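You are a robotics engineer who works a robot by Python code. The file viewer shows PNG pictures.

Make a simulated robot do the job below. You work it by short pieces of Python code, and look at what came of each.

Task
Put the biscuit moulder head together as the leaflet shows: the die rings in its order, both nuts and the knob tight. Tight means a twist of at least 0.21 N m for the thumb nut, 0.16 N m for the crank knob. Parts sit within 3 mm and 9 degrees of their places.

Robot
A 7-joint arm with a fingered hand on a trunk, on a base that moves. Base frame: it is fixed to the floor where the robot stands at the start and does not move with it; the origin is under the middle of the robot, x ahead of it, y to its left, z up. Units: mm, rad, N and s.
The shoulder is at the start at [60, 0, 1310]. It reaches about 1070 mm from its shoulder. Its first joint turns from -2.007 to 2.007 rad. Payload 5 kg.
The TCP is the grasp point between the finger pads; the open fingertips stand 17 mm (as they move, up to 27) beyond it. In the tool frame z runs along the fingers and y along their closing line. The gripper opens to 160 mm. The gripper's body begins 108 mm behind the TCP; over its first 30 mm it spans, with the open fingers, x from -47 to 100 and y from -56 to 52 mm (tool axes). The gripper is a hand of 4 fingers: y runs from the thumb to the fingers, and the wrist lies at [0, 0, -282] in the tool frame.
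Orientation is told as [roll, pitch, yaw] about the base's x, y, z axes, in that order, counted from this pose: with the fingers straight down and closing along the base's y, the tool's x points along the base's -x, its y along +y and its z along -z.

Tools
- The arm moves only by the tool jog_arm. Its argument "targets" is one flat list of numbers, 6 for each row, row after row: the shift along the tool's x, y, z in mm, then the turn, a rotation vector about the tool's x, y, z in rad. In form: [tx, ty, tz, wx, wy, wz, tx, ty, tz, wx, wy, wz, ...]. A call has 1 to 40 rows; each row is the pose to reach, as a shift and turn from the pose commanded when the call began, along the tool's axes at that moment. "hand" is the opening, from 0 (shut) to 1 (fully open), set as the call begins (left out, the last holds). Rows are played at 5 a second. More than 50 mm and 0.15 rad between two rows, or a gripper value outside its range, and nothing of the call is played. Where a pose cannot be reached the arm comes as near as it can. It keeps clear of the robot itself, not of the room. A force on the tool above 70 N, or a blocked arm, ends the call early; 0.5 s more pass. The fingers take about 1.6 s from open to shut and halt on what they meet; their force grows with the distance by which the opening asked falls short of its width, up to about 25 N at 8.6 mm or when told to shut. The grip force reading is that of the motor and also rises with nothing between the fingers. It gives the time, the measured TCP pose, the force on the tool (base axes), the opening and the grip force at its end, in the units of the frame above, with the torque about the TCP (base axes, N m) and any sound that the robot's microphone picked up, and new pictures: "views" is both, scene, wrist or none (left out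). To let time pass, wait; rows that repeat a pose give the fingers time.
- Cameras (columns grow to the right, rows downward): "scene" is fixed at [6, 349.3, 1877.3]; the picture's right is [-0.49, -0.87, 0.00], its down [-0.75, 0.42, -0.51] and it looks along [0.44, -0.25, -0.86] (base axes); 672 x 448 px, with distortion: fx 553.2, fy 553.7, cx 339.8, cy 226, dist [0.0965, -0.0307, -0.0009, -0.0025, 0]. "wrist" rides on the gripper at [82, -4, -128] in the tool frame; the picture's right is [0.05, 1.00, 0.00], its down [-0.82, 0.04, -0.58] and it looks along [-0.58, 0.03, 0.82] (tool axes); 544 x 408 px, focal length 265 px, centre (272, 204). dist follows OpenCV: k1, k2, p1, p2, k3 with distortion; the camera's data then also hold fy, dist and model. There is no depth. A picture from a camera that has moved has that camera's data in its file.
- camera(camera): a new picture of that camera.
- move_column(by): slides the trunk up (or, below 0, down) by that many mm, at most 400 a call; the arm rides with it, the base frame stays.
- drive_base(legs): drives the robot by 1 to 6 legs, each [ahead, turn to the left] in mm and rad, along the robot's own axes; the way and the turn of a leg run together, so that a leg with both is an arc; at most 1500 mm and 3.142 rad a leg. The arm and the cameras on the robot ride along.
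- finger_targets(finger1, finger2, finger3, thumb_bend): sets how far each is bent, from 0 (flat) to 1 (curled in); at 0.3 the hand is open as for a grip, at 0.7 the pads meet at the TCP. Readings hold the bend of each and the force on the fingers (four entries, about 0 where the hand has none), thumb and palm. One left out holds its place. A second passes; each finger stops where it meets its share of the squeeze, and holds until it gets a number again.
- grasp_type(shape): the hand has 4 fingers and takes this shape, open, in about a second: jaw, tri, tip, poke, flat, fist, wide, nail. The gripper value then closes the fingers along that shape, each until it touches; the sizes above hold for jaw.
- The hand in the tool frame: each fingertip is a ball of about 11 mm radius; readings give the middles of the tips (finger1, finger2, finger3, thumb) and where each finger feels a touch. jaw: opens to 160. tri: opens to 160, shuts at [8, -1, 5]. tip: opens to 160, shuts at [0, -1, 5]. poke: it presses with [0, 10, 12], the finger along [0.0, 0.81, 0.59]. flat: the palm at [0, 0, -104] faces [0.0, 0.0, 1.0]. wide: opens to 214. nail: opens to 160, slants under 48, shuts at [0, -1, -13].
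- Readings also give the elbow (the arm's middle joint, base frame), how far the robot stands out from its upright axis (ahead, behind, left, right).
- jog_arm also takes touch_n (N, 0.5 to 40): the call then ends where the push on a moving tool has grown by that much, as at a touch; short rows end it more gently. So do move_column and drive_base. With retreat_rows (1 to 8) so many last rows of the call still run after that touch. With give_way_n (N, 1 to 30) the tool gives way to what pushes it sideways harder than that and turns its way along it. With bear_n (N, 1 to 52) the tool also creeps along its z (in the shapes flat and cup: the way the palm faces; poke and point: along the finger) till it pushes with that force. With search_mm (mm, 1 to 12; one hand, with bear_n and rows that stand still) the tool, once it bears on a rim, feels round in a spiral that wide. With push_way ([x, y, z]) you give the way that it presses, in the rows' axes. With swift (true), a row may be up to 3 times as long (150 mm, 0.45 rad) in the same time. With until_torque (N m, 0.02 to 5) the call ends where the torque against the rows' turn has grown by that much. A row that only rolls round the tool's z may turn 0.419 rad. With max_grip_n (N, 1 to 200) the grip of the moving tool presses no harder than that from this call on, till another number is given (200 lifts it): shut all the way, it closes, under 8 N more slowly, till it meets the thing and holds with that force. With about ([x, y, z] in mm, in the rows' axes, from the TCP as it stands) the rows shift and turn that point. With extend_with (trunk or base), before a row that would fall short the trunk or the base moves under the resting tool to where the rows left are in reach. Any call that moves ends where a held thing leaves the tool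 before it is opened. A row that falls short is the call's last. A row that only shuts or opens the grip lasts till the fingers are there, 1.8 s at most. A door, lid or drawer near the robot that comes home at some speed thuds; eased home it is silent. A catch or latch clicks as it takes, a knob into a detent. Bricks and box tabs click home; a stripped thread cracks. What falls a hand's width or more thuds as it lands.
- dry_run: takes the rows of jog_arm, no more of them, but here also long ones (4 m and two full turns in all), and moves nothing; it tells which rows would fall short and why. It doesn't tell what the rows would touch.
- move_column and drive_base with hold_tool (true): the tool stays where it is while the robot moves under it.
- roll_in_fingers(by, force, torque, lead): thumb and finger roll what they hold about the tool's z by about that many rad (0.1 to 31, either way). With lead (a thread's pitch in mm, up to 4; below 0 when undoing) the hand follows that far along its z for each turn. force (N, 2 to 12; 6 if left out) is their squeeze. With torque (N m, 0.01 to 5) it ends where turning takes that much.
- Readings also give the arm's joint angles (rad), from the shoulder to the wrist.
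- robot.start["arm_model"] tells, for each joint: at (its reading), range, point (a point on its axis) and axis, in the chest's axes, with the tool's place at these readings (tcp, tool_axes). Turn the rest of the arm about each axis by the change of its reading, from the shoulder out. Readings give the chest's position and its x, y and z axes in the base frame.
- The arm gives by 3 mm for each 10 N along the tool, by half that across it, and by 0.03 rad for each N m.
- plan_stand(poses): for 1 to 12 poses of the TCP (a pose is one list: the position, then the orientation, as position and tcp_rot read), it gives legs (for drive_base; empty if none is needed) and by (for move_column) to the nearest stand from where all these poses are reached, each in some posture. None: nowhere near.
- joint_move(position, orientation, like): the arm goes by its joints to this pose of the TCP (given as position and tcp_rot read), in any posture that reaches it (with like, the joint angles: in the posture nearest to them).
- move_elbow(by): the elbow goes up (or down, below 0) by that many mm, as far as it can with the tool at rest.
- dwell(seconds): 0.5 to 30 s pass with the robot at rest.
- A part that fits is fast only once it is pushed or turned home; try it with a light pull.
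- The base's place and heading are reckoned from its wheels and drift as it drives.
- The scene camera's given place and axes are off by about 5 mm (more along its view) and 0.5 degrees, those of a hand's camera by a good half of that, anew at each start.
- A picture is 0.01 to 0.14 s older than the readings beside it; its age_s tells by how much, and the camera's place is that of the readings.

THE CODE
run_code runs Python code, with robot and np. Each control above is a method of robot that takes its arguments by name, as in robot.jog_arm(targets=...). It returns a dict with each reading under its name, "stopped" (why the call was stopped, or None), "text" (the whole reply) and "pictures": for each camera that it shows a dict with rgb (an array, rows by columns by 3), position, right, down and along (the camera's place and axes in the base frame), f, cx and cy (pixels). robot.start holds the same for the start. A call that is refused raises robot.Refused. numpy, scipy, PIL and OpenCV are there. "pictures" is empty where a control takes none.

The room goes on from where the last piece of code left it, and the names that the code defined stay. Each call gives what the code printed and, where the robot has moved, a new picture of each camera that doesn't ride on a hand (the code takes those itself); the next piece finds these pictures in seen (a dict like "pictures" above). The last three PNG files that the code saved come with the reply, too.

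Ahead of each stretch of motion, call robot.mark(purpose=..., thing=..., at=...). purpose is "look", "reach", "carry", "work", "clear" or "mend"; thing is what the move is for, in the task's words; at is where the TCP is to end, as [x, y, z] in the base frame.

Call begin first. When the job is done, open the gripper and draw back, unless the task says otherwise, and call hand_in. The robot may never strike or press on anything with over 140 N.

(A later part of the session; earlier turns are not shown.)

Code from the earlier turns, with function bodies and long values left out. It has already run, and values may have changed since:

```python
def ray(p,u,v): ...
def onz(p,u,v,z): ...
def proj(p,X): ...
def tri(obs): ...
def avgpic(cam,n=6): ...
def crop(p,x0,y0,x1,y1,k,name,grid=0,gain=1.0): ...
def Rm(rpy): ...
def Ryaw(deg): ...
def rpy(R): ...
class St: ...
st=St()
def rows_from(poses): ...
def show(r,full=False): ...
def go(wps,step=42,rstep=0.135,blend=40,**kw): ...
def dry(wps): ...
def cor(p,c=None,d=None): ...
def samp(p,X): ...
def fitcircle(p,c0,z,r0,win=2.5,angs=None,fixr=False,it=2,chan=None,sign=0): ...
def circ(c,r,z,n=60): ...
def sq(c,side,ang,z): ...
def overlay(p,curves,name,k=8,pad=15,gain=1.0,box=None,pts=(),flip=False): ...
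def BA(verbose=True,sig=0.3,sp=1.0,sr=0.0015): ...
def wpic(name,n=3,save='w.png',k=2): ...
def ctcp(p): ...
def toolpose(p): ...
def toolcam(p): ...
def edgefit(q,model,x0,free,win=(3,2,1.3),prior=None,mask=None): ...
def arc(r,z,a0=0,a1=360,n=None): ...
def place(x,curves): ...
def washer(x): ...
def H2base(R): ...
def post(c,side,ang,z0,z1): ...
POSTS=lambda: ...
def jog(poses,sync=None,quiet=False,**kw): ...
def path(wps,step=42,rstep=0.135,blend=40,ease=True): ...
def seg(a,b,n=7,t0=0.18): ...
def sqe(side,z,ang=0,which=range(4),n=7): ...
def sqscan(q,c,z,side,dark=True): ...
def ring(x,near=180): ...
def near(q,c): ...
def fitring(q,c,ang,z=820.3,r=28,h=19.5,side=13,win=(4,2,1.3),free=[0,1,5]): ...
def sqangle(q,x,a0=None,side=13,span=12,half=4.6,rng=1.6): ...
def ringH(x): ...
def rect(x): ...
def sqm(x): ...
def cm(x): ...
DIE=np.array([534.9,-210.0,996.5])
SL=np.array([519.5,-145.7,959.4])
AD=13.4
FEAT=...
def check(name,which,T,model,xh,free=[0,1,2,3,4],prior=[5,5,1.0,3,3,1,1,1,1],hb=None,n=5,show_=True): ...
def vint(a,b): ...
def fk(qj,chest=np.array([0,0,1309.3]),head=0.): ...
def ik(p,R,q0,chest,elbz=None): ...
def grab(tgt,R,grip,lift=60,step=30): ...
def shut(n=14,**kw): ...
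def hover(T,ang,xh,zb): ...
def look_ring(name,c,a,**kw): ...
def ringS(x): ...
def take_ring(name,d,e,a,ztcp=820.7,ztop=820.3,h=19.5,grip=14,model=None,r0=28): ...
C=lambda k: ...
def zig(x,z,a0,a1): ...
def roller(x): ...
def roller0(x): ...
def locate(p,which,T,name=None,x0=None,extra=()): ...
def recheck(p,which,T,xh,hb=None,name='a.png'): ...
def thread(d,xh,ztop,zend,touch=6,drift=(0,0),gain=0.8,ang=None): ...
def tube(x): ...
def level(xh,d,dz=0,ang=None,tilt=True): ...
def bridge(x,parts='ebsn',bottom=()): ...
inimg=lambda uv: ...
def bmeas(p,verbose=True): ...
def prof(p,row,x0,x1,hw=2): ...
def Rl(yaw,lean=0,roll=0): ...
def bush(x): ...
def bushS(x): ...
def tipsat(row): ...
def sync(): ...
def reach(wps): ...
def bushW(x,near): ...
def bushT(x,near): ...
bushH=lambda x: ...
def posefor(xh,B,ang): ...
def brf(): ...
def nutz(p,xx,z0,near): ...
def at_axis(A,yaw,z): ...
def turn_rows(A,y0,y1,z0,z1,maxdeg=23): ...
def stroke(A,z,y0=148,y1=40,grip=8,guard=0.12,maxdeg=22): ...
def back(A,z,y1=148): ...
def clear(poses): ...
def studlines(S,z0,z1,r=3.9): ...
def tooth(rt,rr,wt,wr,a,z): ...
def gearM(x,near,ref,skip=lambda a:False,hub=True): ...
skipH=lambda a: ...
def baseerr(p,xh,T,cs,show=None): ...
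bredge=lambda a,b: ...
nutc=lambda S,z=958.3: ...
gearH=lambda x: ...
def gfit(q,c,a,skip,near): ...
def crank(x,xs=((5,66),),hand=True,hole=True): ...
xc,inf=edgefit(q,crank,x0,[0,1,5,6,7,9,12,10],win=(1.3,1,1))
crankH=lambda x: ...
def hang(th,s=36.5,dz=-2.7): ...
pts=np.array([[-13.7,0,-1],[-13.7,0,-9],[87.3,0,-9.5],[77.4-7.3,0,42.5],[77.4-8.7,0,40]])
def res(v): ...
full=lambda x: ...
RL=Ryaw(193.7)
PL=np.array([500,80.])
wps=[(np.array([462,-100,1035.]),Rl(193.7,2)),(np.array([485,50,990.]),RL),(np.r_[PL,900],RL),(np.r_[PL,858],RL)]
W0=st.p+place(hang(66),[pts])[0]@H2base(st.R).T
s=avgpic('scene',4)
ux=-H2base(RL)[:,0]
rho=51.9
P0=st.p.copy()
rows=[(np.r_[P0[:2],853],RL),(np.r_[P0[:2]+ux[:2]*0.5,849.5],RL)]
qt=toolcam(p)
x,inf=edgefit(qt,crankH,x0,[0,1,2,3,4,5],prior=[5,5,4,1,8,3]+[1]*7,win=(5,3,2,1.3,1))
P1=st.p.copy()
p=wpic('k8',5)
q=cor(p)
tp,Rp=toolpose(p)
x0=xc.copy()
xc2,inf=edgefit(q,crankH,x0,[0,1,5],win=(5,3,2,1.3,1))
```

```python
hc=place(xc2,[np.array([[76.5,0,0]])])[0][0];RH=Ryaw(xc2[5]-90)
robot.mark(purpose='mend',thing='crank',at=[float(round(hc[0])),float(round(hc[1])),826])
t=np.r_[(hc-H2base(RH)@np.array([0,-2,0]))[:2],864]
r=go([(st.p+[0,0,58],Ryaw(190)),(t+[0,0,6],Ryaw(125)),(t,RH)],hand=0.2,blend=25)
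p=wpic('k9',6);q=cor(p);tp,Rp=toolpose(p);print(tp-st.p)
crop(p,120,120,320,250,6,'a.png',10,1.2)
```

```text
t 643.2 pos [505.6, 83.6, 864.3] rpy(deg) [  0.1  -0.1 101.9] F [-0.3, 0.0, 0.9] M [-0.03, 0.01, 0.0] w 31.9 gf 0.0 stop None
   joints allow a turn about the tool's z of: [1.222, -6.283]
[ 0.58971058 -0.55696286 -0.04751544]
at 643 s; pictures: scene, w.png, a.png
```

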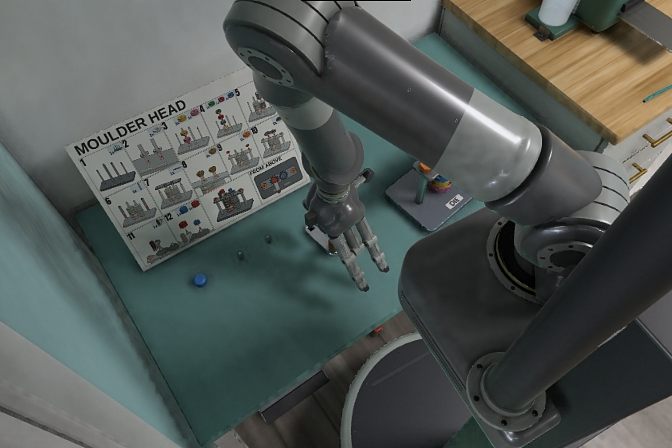

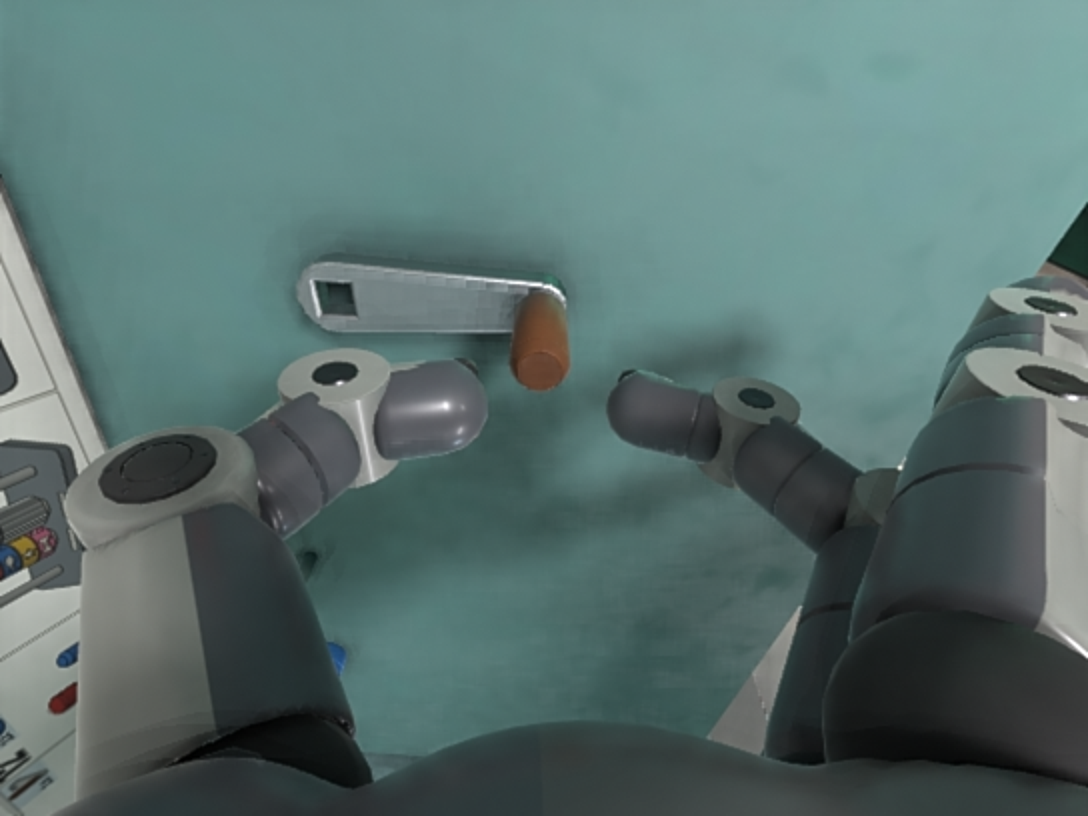

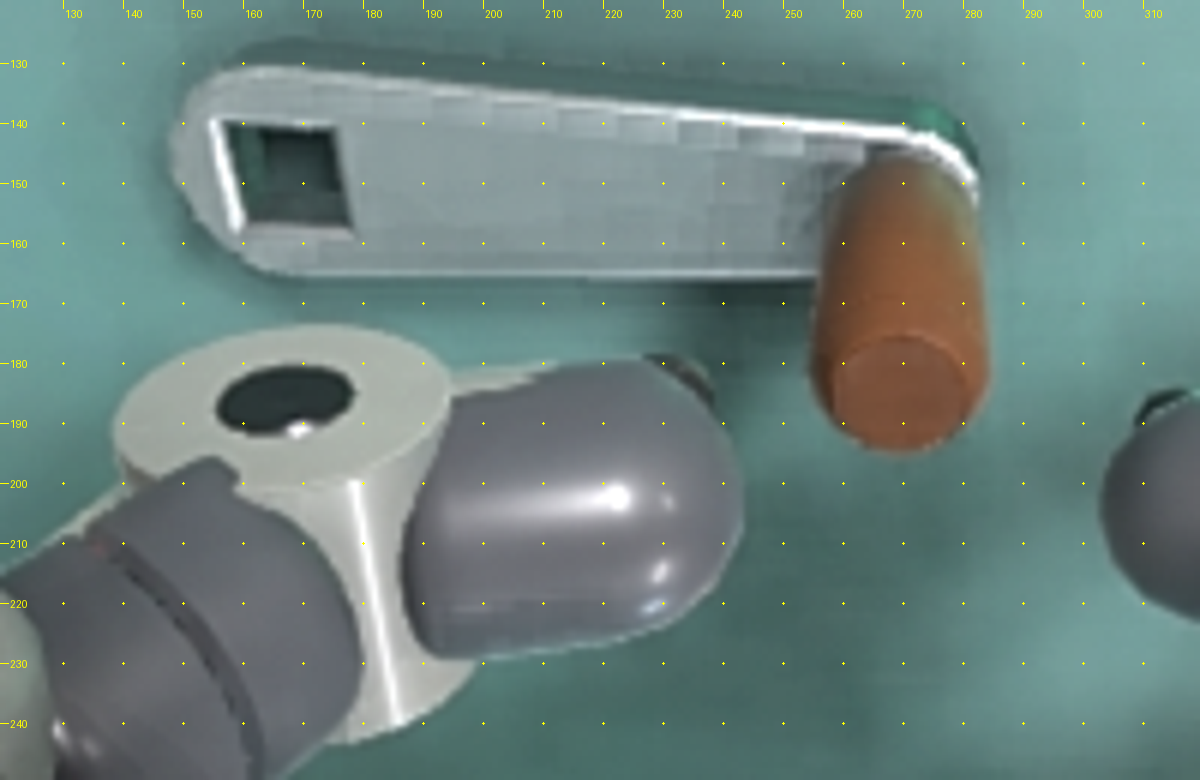

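```python
q8=cor(st.pics['k8'])
def tri2(obs):
    A=np.zeros((3,3));b=np.zeros(3)
    for q_,uv in obs:
        o,r_=ray(q_,*uv);r_=r_/np.linalg.norm(r_);M=np.eye(3)-np.outer(r_,r_);A+=M;b+=M@o
    P=np.linalg.solve(A,b);return P,[np.round(proj(q_,P)[0]-uv,1) for q_,uv in obs]
Hh,e1=tri2([(q8,(277.5,114.2)),(q,(166.8,149.0))]);Ht,e2=tri2([(q8,(266.2,293.2)),(q,(269.3,185.0))]);print(Hh.round(1),e1,Ht.round(1),e2,np.linalg.norm((Hh-Ht)[:2]),np.degrees(np.arctan2(*(Ht-Hh)[1::-1])))
def crankS(x,thumb=False):
    """seen from the side (+y of the crank is toward the camera)"""
    r1,r2,L=x[6],x[9],x[10];w=lambda t:r1+(r2-r1)*t/L
    cs=[arc(r1,-1.0,150,200 if thumb else 255,14),seg([0,w(0),-1],[62,w(62),-1],30,0),seg([0,w(0),-x[8]+0.7],[62,w(62),-x[8]+0.7],30,0)]
    if not thumb: cs+=[seg([2,-w(2),-1],[60,-w(60),-1],28,0)]
    cs+=sqe(x[7],-1.0,n=11)
    cs+=[arc(x[12],x[11],0,360,37)+[L,0,0]]
    return place(x,cs)
x0=np.r_[Hh,0,0,191.8,13.7,13.1,11,9.9,np.linalg.norm((Hh-Ht)[:2]),Ht[2]-Hh[2],6.7]
xs,inf=edgefit(q,crankS,x0,[0,1,5,6,8,9,10,11,12],win=(2,1.3,1));print(xs.round(2),inf)
overlay(q,crankS(xs),'a.png',k=7,pad=10,gain=1.2)
```

```text
[582.   99.5 810.4] [array([-0.,  0.]), array([-0., -0.])] [508.   84.1 853.8] [array([-0.6,  0.4]), array([-0.2, -0.5])] 75.55757624790101 -168.25803109051256
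[581.78  99.8  810.37   0.     0.   191.86  13.83  13.1   11.79   9.94  75.82  44.52   6.92] {'n': 183, 'N': 183, 'good': 0.93, 'rms': 0.31}
at 643 s; pictures: a.png
```

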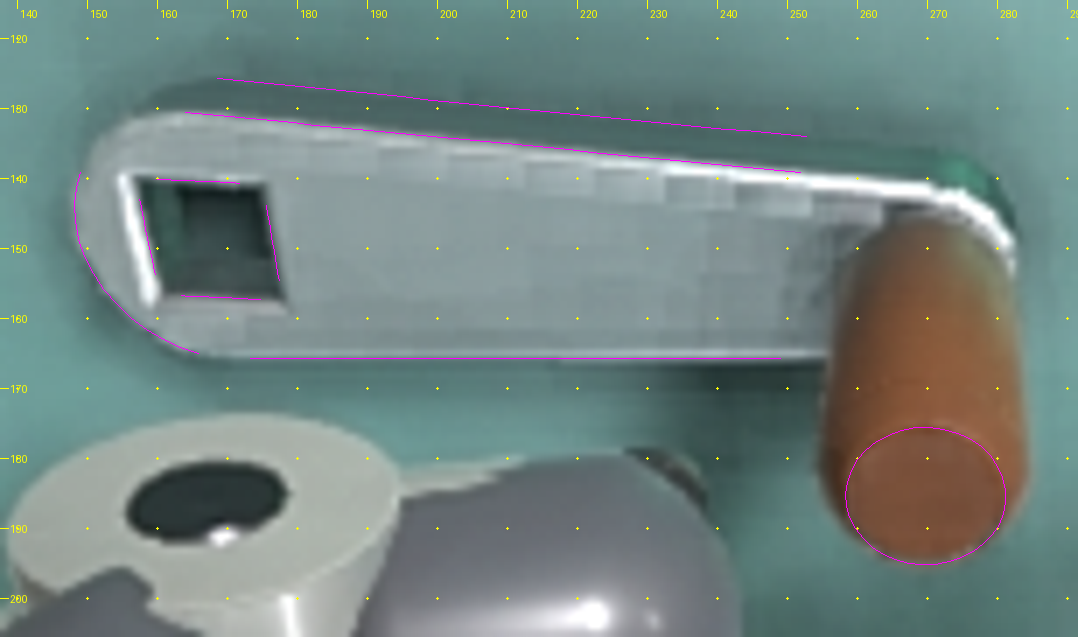

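```python
xs[8]=11.0;xs[11]=44.0
hc=place(xs,[np.array([[xs[10],0,0]])])[0][0]
t=np.r_[(hc-H2base(st.R)@np.array([0,-2.3,0])-(tp-st.p)*0.7)[:2],831.5];print(t)
r=go([(t+[0,0,16],st.R),(t,st.R)],step=18,touch_n=4)
if r['stopped']: sync()
r=shut(5)
r=jog([(st.p,st.R)],hand=0,max_grip_n=20);print(r['finger forces'])
p=wpic('k10',5,save=None);qt=toolcam(p)
def crankT(x):
    r1,r2,L=x[6],x[9],x[10];w=lambda t:r1+(r2-r1)*t/L
    cs=[arc(r1,-1.0,95,185,18),seg([0,w(0),-1],[58,w(58),-1],30,0),seg([0,w(0),-11.1],[58,w(58),-11.1],30,0),seg([-5,6.55,-1],[5,6.55,-1],9,0),seg([-6.55,0,-1],[-6.55,6,-1],6,0),seg([6.55,0,-1],[6.55,6,-1],6,0),arc(x[12],x[11],0,360,37)+[L,0,0]]
    return place(x,cs)
x0=xs.copy();x0[:6]=[0,-78,-21,0,0,90]
xh,inf=edgefit(qt,crankT,x0,[0,1,2,5],prior=[5,5,1,1,2,3]+[1]*7,win=(4,2,1.3,1));print(xh[:6].round(2),inf)
robot.mark(purpose='carry',thing='crank',at=[459,-228,1004])
t=st.p.copy()
r=jog([(t+[0,0,z],st.R) for z in (1.5,4,8,12)]);print(r['finger forces'])
p=wpic('k11',5);qt=toolcam(p)
x,inf=edgefit(qt,crankT,xh,[0,1,2,3,4,5],prior=[5,5,1,3,3,3]+[1]*7,win=(4,2,1.3,1));print(x[:6].round(2),inf)
overlay(qt,crankT(x),'a.png',k=7,pad=15,gain=1.2)
```

```text
[504.9157824   84.13621986 831.5       ]
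t 645.1 pos [503.7, 83.5, 831.3] rpy(deg) [ -0.1  -0.1 101.9] F [0.8, -0.8, -0.1] M [-0.01, 0.01, -0.02] w 31.9 gf 0.1 stop None
   joints allow a turn about the tool's z of: [2.443, -4.712]
t 646.6 pos [503.8, 83.5, 831.0] rpy(deg) [ -0.1  -0.1 101.9] F [-0.3, 0.9, 0.0] M [0.01, -0.01, 0.01] w 14.5 gf 4.7 stop None
   mean force: [0.2, 0.15, 0.34] | touch: [-, [-2.6, 8.6, -11.9], -, [-1.5, -11.0, -13.5]] | joints allow a turn about the tool's z of: [2.443, -4.712]
[[30.4, 114.4, -6.0], [-0.7, 15.7, -12.3], [-30.2, 112.5, -5.4], [0.2, -21.2, -14.1]] [0.0, 4.2, 0.0, 0.0, 4.2, 0.0]
t 647.3 pos [503.7, 83.5, 830.9] rpy(deg) [ -0.1  -0.1 101.9] F [0.4, 0.3, -0.4] M [-0.01, 0.03, 0.02] w 12.5 gf 20.0 stop None
   mean force: [0.22, 0.09, 0.04] | touch: [-, [-1.1, 8.4, -11.0], -, [-1.4, -10.0, -14.4]] | joints allow a turn about the tool's z of: [2.443, -4.712]
[0.0, 17.3, 0.1, 0.0, 17.2, 0.1]
[  1.   -77.6  -19.67   0.     0.    90.29] {'n': 133, 'N': 136, 'good': 0.86, 'rms': 0.36}
t 648.6 pos [506.6, 83.1, 843.7] rpy(deg) [ -0.1  -0.1 101.9] F [0.3, 0.5, -1.1] M [0.02, 0.05, 0.0] w 11.9 gf 19.8 stop None
   touch: [-, [-0.6, 7.8, -11.6], -, [-2.1, -10.9, -14.4]] | joints allow a turn about the tool's z of: [2.443, -4.712]
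[0.0, 17.5, 0.1, 0.0, 17.4, 0.0]
[  1.25 -78.06 -20.31  -0.79   0.59  89.9 ] {'n': 134, 'N': 136, 'good': 0.86, 'rms': 0.41}
at 649 s; pictures: scene, w.png, a.png
```

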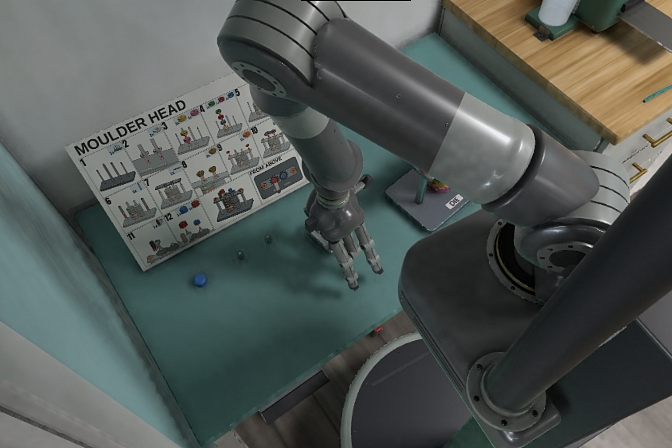

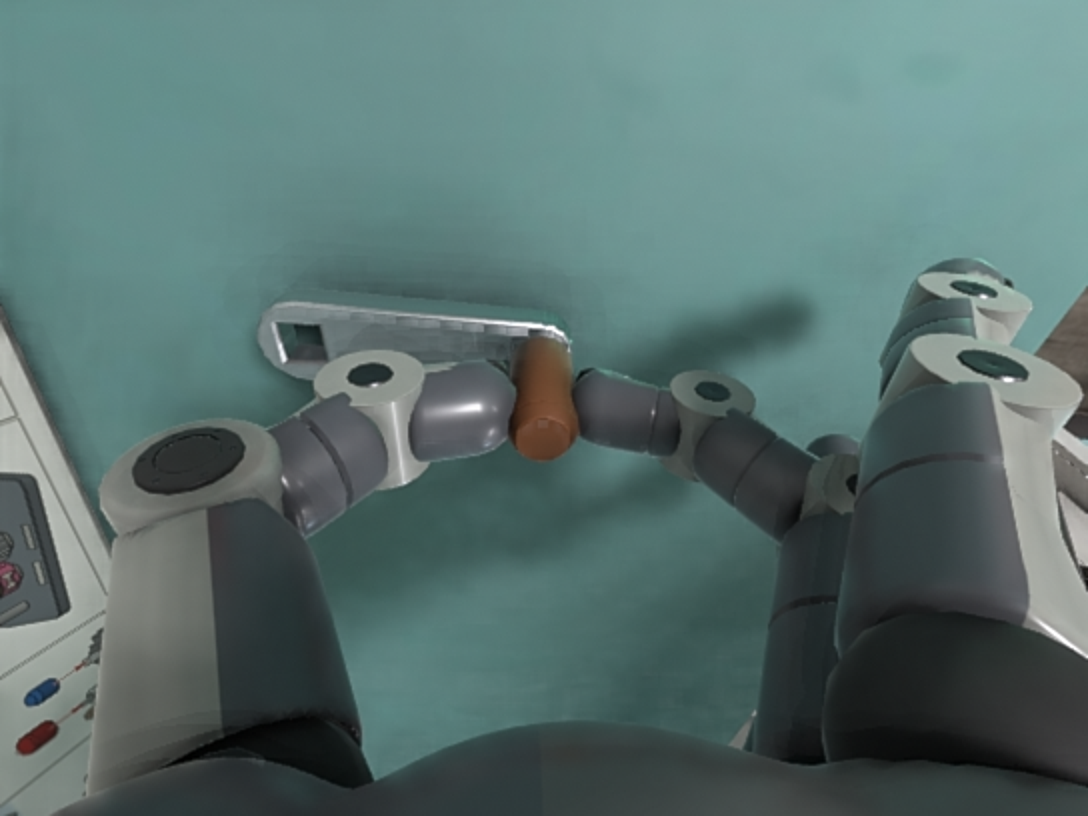

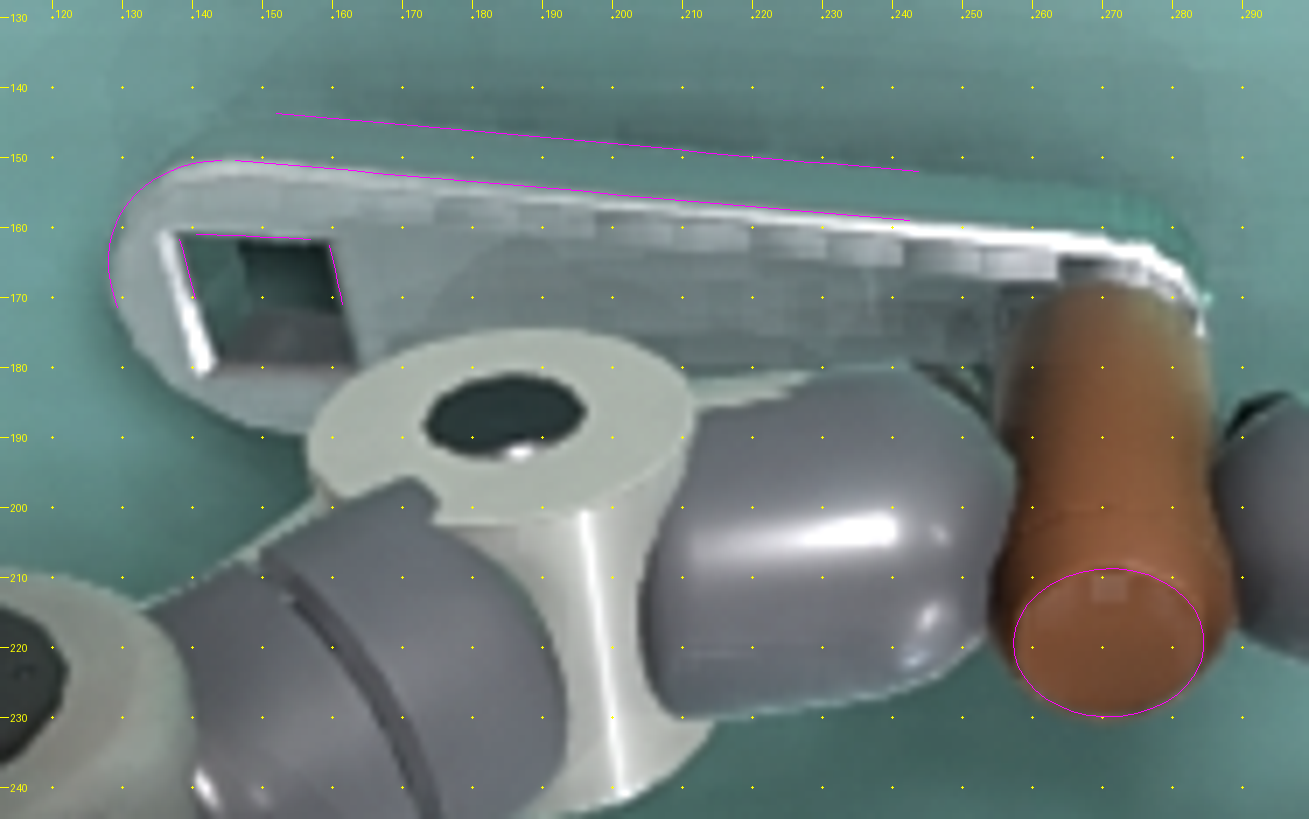

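```python
xh=x.copy()
tgt,R=posefor(xh,np.r_[DIE[:2],1001],180+AD);print(tgt,np.degrees(rpy(R)))
wps=[(np.array([495,60,920.]),Ryaw(102)),(np.array([475,-50,1040.]),R),(np.r_[tgt[:2],1042],R),(tgt,R)]
print(reach(wps))
r=go(wps,step=30)
sync()
p=wpic('k12',6);qt=toolcam(p)
def crankT(x):
    r1,r2,L=x[6],x[9],x[10];w=lambda t:r1+(r2-r1)*t/L
    cs=[arc(r1,-1.0,95,225,22),seg([0,w(0),-1],[58,w(58),-1],30,0),seg([0,w(0),-11.1],[58,w(58),-11.1],30,0)]+sqe(13.1,-1,n=9)+[arc(x[12],x[11],0,360,37)+[L,0,0]]
    return place(x,cs)
xh2,inf=edgefit(qt,crankT,xh,[0,1,2,3,4,5],prior=[5,5,1,3,3,3]+[1]*7,win=(4,2,1.3,1));print(xh2[:6].round(2),inf)
q=cor(p);tp,Rp=toolpose(p);Hb=H2base(Rp)
overlay(q,[c@Hb.T+tp for c in crankT(xh2)]+FEAT['t']()+FEAT['f']()+FEAT['F']()+FEAT['D']()+nutc(SL),'a.png',k=4,pad=15)
```

```text
[ 459.61442998 -229.57411958 1033.36906171] [  0.78648992  -0.58683376 103.49400197]
every row is in reach
t 652.4 pos [459.9, -229.9, 1033.4] rpy(deg) [  0.9  -0.6 103.4] F [0.1, 0.1, -1.5] M [-0.01, 0.04, -0.03] w 11.8 gf 20.1 stop None
   touch: [-, [-1.5, 8.3, -11.0], -, [-2.4, -10.9, -14.0]] | joints allow a turn about the tool's z of: [2.618, -6.109]
sync: dp [ 0.09  0.08 -0.14] rpy [  0.78  -0.59 103.49] was [  0.79  -0.59 103.49]
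[  1.01 -78.13 -19.71  -0.92   0.68  89.91] {'n': 153, 'N': 155, 'good': 0.84, 'rms': 0.42}
at 652 s; pictures: scene, w.png, a.png
```

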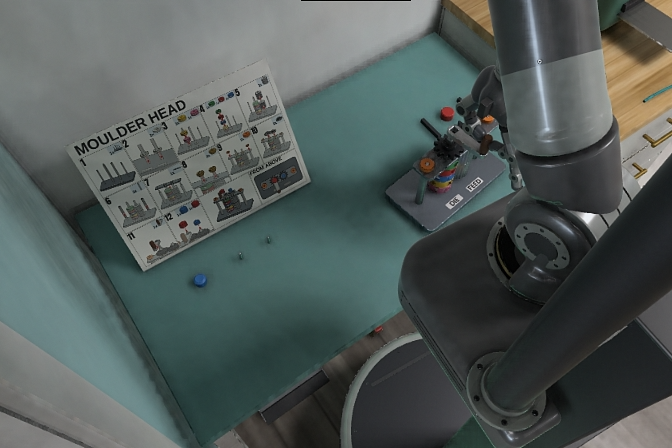

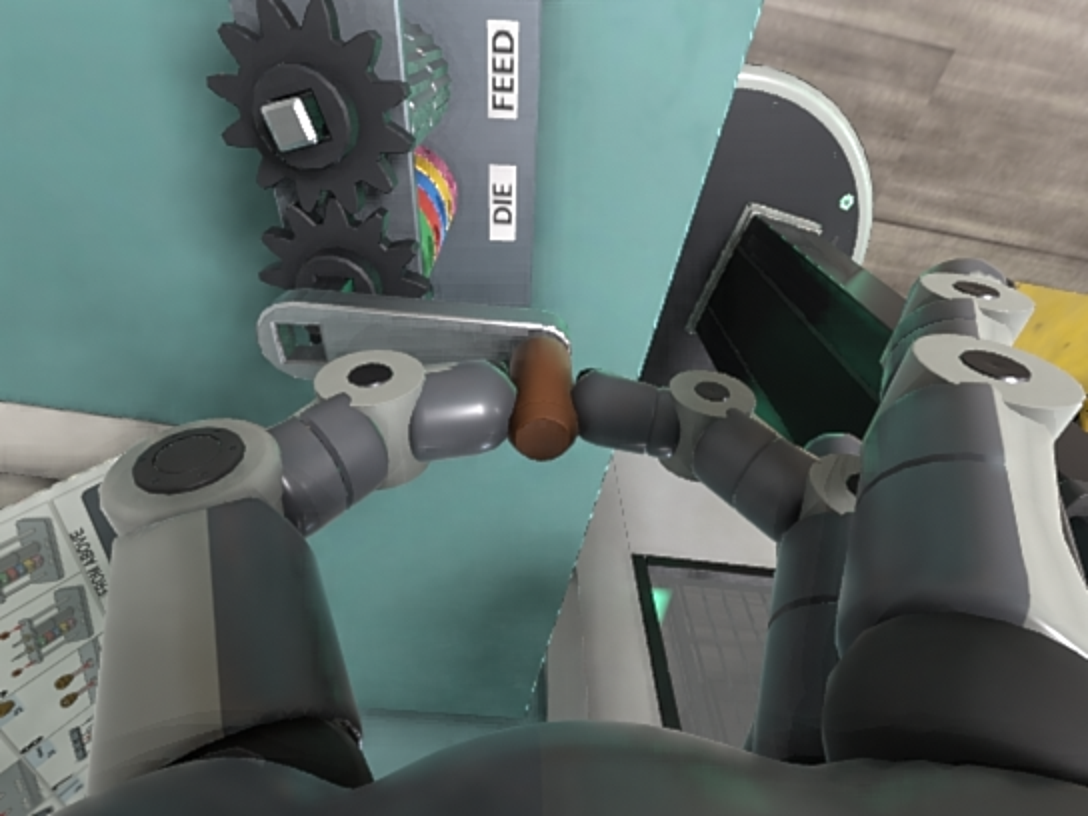

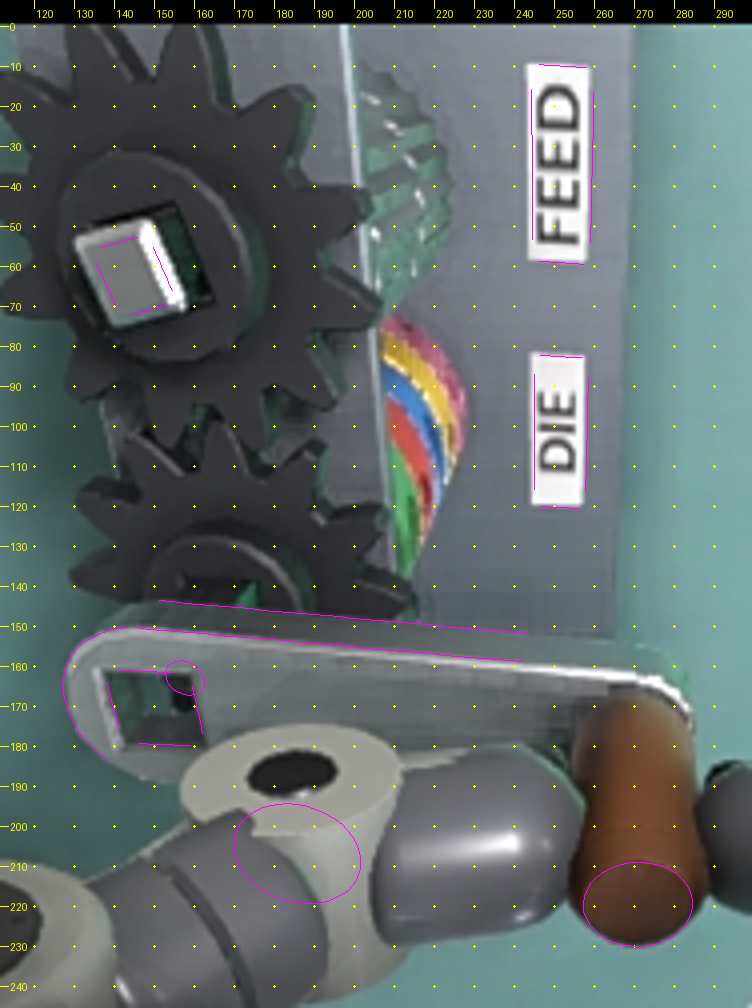

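```python
d=baseerr(p,xh2,DIE,FEAT['f']()+FEAT['F']()+FEAT['D']())
B=st.p+H2base(st.R)@place(xh2,[np.array([[0,0,-11.]])])[0][0]+np.r_[d[:2],0]
t,R=posefor(xh2,B,180+AD);off=t[2]-B[2];print(t,B)
r=jog([(np.r_[t[:2],z+off],R) for z in (999,996,992,988,985.5,985)],touch_n=2)
sync()
p=wpic('k13',8);qt=toolcam(p)
xh3,inf=edgefit(qt,crankT,xh2,[0,1,2,3,4,5],prior=[5,5,1,3,3,3]+[1]*7,win=(2,1.3,1));print(xh3[:6].round(2),inf)
d=baseerr(p,xh3,DIE,FEAT['f']()+FEAT['F']()+FEAT['D']())
q=cor(p);tp,Rp=toolpose(p);Hb=H2base(Rp)
overlay(qt,place(xh3,sqe(13.1,-1)+[arc(3.2,0.3,0,360)]),'a.png',k=20,pad=10,gain=1.4)
```

```text
base [ 1.07 -0.15  1.71] {'n': 116, 'N': 116, 'good': 0.9, 'rms': 0.35} err [-0.49 -0.65  0.57] tp-cmd [ 0.4 -0.5 -2.4]
[ 460.27672963 -228.84724225 1033.41654298] [ 535.64563619 -209.48893831 1001.47104178]
t 653.8 pos [460.5, -229.3, 1017.6] rpy(deg) [  0.9  -0.6 103.3] F [0.1, -0.2, -0.6] M [0.01, 0.05, -0.02] w 11.8 gf 20.5 stop None
   touch: [-, [-1.1, 8.7, -10.8], -, [-2.0, -11.0, -14.4]] | joints allow a turn about the tool's z of: [2.618, -6.109]
sync: dp [-0.04 -0.21  0.  ] rpy [  0.93  -0.69 103.47] was [  0.92  -0.68 103.48]
[  0.89 -78.05 -19.34  -0.63   0.19  90.02] {'n': 153, 'N': 155, 'good': 0.82, 'rms': 0.46}
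base [ 0.09 -0.14  1.75] {'n': 116, 'N': 116, 'good': 0.85, 'rms': 0.39} err [  0.45  -0.41 -13.34] tp-cmd [-0.1 -0.8 -0.5]
at 654 s; pictures: scene, w.png, a.png
```

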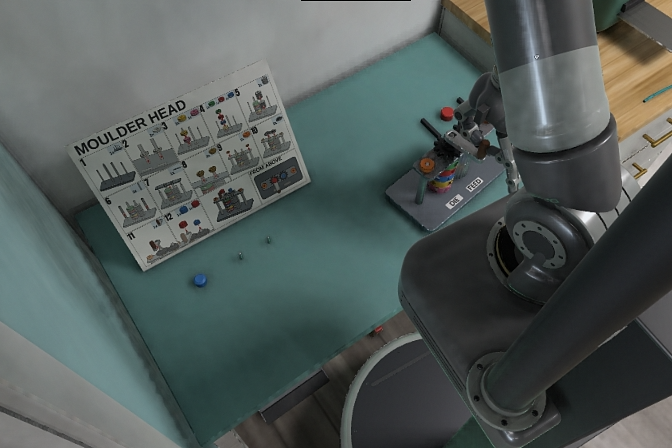

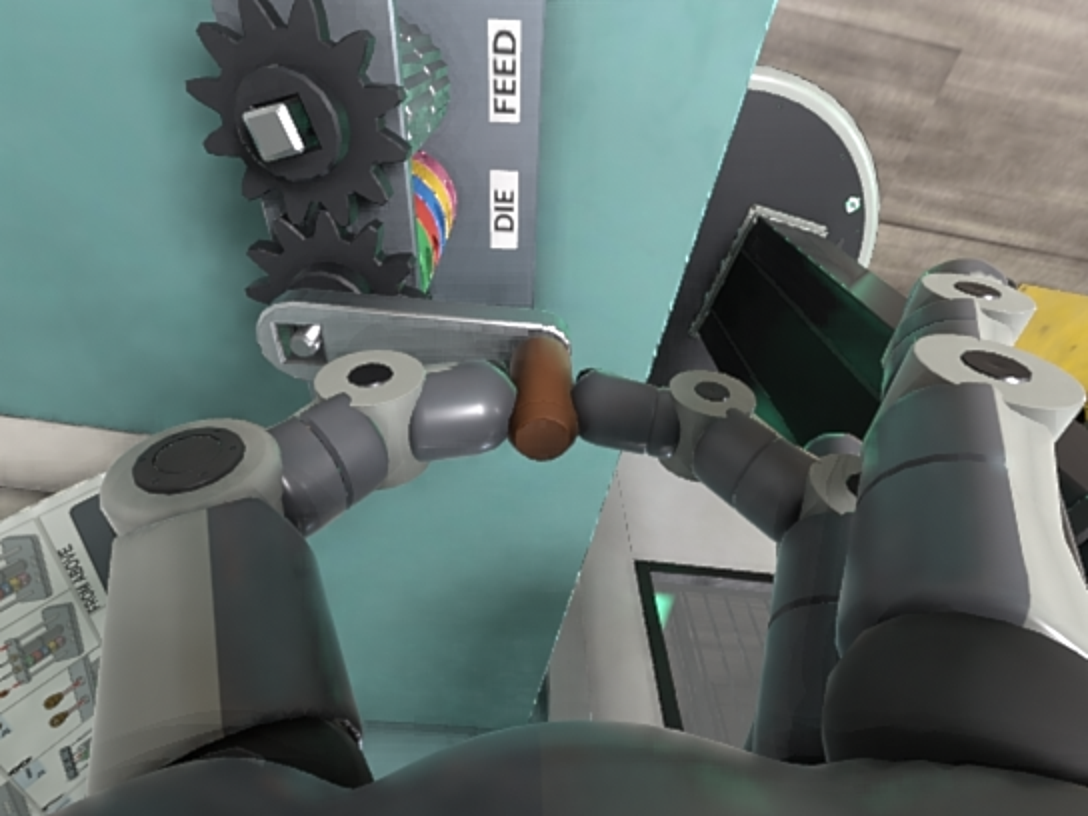

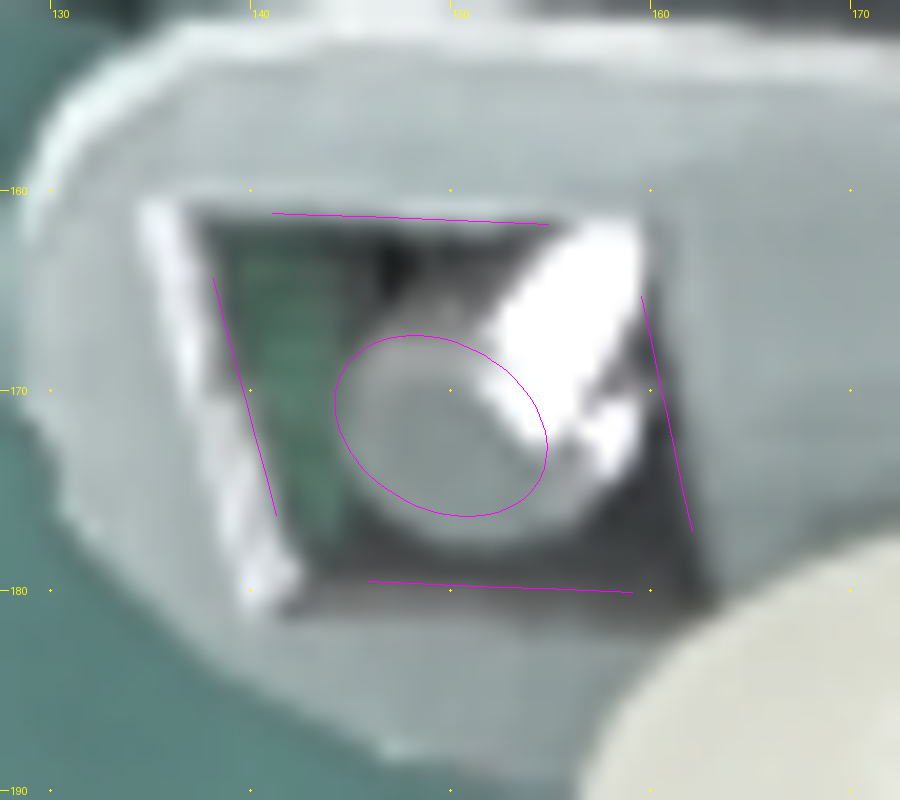

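```python
t=st.p+H2base(st.R)@np.array([0.7,0.8,0]);R=st.R;z0=st.p[2]
r=jog([(np.r_[t[:2],z0-dz],R) for dz in (0,1,2,3.5,5,7,9,11,12.5,14,15)],touch_n=2.2)
sync();print('went',z0-st.p[2],r['finger forces'])
p=wpic('k14',8);qt=toolcam(p)
x,inf=edgefit(qt,crankT,xh3,[0,1,2,3,4,5],prior=[5,5,3,5,3,3]+[1]*7,win=(4,2,1.3,1));print(x[:6].round(2),inf)
d=baseerr(p,x,DIE,FEAT['f']()+FEAT['F']()+FEAT['D']())
crop(p,105,110,300,235,6,'a.png',0,1.5)
```

```text
t 656.4 pos [459.1, -229.7, 1003.4] rpy(deg) [  0.8  -0.5 103.4] F [0.9, -0.5, 0.9] M [0.03, -0.07, 0.0] w 11.8 gf 20.0 stop None
   touch: [-, [-0.7, 8.1, -11.7], -, [-2.2, -11.1, -12.4]] | joints allow a turn about the tool's z of: [2.269, -6.109]
sync: dp [-0.16 -0.08 -0.03] rpy [  0.93  -0.69 103.47] was [  0.93  -0.69 103.47]
went 15.029161560048692 [0.1, 17.8, 0.0, 0.0, 18.9, 0.1]
[  0.84 -79.04 -17.22  -2.91   0.83  89.53] {'n': 152, 'N': 155, 'good': 0.77, 'rms': 0.49}
base [ 0.89 -0.46  1.55] {'n': 115, 'N': 116, 'good': 0.93, 'rms': 0.39} err [  0.57   0.43 -26.33] tp-cmd [ 0.5 -0.9 -0.9]
at 656 s; pictures: scene, w.png, a.png
```

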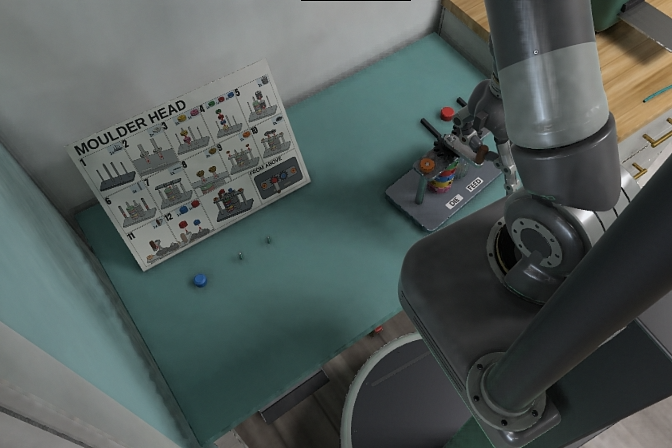

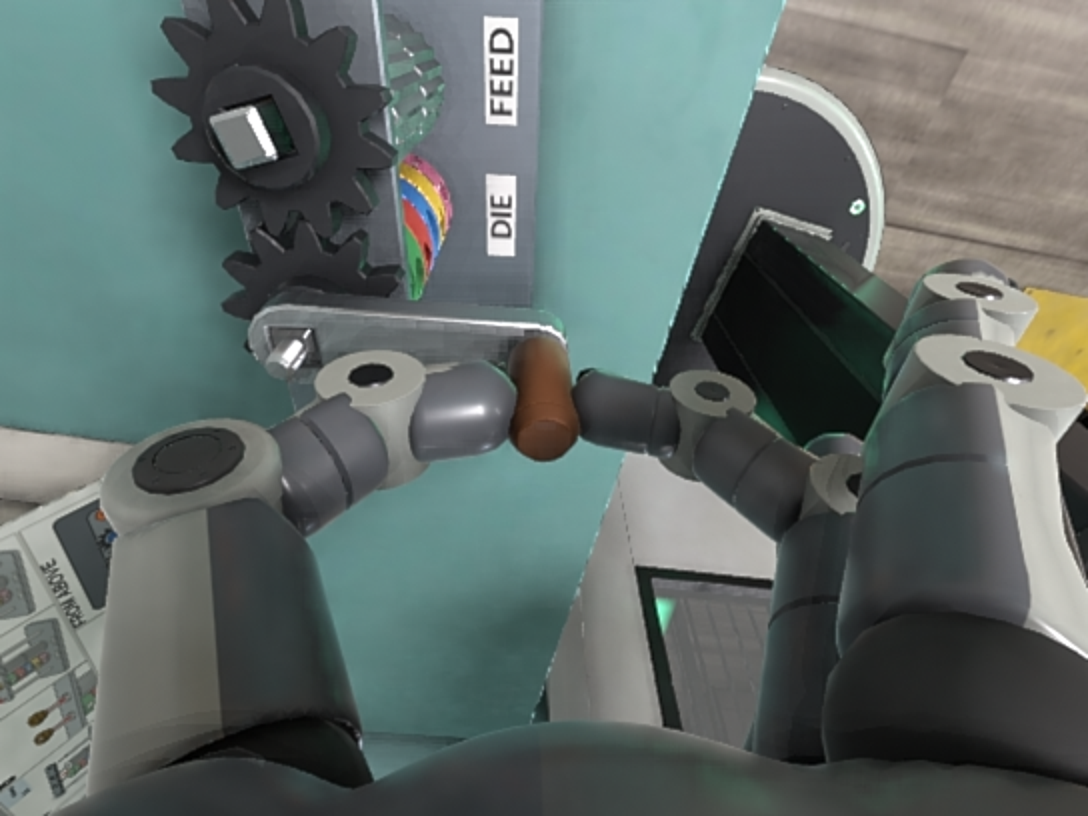

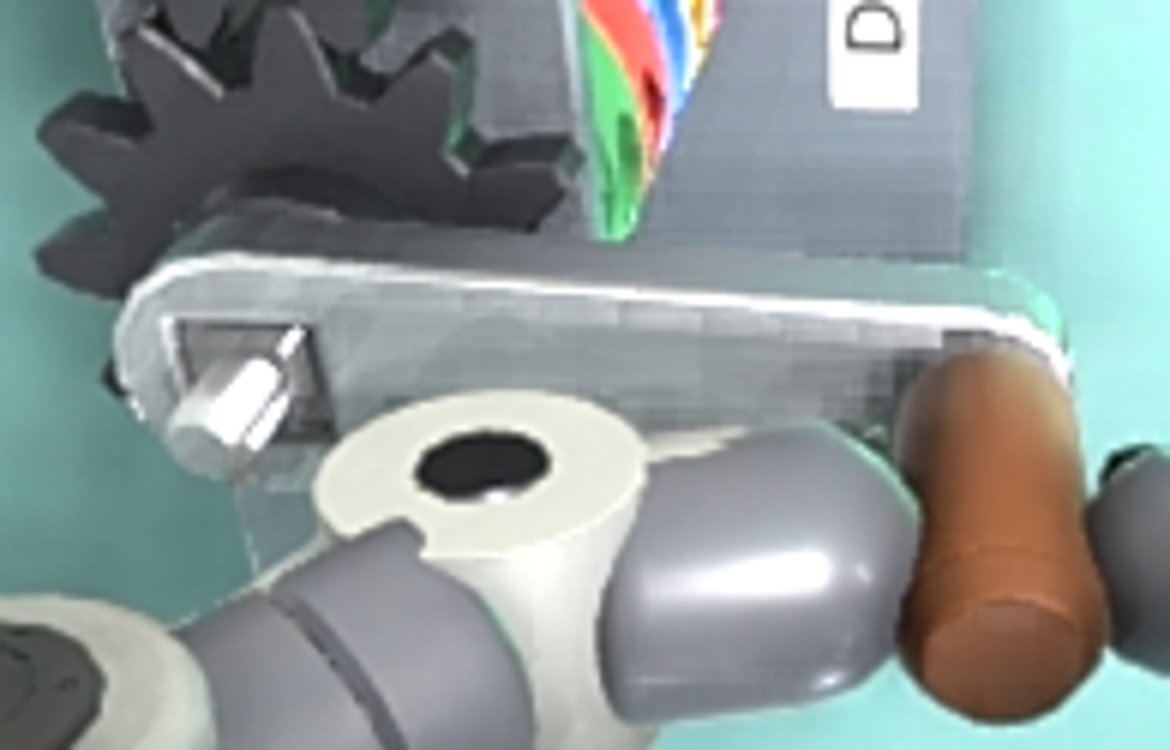

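```python
import inspect
print(st.p, rpy(st.R) if callable(rpy) else None)
print(st.r.get('text')[:1500])
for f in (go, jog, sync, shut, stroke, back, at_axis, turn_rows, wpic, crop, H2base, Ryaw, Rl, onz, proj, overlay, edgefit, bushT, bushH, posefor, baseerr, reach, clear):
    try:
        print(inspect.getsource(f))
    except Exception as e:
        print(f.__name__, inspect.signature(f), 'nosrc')
```

```text
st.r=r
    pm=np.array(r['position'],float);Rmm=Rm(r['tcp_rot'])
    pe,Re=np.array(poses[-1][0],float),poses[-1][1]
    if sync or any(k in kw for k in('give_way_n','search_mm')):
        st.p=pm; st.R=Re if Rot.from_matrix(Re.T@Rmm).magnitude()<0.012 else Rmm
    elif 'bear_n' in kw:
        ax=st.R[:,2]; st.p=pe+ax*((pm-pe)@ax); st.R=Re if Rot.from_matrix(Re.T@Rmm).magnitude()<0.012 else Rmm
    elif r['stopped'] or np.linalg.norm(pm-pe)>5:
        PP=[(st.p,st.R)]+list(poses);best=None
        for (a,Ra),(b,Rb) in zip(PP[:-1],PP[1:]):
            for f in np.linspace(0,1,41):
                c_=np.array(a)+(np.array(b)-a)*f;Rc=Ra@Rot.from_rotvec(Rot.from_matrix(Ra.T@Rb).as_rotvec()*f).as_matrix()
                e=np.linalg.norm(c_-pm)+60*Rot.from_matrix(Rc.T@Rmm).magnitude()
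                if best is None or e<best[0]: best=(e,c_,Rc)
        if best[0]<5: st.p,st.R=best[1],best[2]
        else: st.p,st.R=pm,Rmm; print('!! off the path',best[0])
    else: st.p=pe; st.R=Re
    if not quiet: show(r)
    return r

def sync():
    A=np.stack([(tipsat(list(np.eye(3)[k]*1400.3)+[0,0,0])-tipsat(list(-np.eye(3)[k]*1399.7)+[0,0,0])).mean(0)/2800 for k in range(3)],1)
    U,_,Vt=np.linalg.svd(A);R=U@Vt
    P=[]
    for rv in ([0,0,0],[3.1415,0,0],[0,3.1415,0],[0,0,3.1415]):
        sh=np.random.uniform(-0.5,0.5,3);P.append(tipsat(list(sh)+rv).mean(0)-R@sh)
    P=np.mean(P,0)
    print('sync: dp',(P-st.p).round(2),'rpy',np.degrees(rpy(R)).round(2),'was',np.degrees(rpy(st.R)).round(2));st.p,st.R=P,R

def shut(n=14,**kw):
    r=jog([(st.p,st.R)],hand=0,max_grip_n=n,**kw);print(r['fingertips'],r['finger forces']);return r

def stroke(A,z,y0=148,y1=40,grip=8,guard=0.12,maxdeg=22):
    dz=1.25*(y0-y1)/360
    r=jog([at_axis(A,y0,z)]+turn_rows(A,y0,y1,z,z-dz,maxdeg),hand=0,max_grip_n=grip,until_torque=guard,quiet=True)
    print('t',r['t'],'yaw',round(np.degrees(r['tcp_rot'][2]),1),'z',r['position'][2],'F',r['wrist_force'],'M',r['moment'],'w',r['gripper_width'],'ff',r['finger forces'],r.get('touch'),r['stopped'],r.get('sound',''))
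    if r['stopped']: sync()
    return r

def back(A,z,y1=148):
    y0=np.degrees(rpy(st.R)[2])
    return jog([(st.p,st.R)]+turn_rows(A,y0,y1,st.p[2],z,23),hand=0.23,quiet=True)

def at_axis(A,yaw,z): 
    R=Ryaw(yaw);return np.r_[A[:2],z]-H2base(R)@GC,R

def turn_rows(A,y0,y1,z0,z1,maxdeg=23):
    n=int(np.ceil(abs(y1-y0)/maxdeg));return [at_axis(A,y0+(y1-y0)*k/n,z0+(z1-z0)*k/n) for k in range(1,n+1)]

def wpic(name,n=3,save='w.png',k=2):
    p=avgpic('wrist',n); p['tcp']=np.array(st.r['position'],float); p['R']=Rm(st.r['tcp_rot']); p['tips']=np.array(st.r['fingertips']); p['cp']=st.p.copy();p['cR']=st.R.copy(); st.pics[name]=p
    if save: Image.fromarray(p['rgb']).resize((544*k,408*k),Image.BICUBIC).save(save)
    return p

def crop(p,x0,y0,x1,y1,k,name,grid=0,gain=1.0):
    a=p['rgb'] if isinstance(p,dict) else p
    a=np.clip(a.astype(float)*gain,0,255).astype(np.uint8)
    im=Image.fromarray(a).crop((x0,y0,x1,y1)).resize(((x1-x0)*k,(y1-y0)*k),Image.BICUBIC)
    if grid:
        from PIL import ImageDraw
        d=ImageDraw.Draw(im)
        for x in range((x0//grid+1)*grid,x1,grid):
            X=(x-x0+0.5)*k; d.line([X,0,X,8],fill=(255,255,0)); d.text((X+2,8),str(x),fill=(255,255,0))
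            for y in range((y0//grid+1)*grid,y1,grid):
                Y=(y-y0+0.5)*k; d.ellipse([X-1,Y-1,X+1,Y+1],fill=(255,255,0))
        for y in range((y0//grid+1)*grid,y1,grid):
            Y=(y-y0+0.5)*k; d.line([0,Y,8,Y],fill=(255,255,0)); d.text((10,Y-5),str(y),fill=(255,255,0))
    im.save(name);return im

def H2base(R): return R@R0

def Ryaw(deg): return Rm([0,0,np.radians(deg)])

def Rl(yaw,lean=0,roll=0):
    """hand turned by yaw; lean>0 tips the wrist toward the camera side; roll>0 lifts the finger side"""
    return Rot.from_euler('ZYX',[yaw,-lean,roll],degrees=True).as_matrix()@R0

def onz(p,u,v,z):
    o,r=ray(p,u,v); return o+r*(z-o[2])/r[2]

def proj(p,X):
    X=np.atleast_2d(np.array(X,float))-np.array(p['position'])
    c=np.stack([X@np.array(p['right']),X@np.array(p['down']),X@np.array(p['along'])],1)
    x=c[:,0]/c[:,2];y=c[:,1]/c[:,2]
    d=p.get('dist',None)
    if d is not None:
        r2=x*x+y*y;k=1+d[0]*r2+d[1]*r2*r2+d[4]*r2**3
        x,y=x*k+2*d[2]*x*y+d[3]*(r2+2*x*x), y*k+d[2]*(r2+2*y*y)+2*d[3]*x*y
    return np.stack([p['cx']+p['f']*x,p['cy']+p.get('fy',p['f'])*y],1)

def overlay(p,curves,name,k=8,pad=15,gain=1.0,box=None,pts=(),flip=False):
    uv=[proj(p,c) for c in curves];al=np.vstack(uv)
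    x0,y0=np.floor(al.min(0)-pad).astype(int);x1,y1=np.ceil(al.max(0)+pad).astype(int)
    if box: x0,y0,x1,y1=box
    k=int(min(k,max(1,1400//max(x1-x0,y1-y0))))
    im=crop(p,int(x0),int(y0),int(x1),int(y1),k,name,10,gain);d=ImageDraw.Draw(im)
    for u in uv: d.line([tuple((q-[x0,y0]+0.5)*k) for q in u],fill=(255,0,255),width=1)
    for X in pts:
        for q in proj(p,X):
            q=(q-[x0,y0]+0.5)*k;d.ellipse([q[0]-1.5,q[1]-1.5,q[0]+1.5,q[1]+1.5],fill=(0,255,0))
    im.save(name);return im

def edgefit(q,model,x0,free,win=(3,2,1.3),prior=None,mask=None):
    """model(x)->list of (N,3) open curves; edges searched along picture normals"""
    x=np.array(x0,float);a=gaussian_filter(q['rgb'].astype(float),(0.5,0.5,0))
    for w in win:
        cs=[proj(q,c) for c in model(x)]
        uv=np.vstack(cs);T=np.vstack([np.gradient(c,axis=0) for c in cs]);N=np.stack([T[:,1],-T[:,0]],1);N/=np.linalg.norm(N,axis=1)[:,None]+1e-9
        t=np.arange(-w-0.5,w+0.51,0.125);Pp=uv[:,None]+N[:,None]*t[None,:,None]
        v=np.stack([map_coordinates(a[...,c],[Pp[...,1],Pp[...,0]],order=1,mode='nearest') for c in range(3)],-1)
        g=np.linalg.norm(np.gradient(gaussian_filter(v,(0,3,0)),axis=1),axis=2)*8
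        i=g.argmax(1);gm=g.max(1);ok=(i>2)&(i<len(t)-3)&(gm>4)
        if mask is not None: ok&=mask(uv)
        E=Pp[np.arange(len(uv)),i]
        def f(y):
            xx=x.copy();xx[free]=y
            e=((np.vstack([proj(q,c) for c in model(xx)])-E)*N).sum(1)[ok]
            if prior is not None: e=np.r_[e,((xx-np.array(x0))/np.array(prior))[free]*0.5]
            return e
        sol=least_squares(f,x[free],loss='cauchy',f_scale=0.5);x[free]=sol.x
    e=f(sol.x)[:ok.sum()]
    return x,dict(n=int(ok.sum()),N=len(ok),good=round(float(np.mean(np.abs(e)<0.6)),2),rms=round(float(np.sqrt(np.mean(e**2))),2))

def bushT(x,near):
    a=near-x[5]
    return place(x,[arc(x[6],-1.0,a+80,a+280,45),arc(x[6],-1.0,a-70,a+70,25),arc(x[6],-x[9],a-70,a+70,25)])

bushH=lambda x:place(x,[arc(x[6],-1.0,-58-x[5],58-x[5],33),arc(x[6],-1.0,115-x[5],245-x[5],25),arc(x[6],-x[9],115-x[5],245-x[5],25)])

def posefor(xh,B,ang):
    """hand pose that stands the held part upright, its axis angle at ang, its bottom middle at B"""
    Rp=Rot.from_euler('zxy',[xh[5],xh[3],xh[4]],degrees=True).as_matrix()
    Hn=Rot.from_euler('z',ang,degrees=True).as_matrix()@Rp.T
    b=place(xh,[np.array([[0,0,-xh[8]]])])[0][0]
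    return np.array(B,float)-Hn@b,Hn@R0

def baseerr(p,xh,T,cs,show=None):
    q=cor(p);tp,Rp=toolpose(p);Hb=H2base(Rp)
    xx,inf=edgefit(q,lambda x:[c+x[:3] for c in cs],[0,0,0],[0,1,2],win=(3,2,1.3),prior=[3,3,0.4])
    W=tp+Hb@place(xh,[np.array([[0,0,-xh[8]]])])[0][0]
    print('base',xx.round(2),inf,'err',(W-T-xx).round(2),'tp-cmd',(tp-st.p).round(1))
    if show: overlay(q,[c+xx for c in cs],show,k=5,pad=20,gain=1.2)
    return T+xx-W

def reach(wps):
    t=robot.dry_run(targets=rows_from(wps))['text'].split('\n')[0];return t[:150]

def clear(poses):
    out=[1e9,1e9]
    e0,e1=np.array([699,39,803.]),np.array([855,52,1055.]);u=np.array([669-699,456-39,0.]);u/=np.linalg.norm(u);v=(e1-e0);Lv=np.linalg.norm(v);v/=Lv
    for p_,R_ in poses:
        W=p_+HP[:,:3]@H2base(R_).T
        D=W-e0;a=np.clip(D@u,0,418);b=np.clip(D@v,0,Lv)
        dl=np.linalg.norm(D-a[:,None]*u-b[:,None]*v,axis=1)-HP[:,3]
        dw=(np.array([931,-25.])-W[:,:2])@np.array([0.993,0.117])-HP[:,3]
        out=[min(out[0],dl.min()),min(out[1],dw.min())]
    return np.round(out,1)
at 656 s; pictures: none, as the robot has not moved
```

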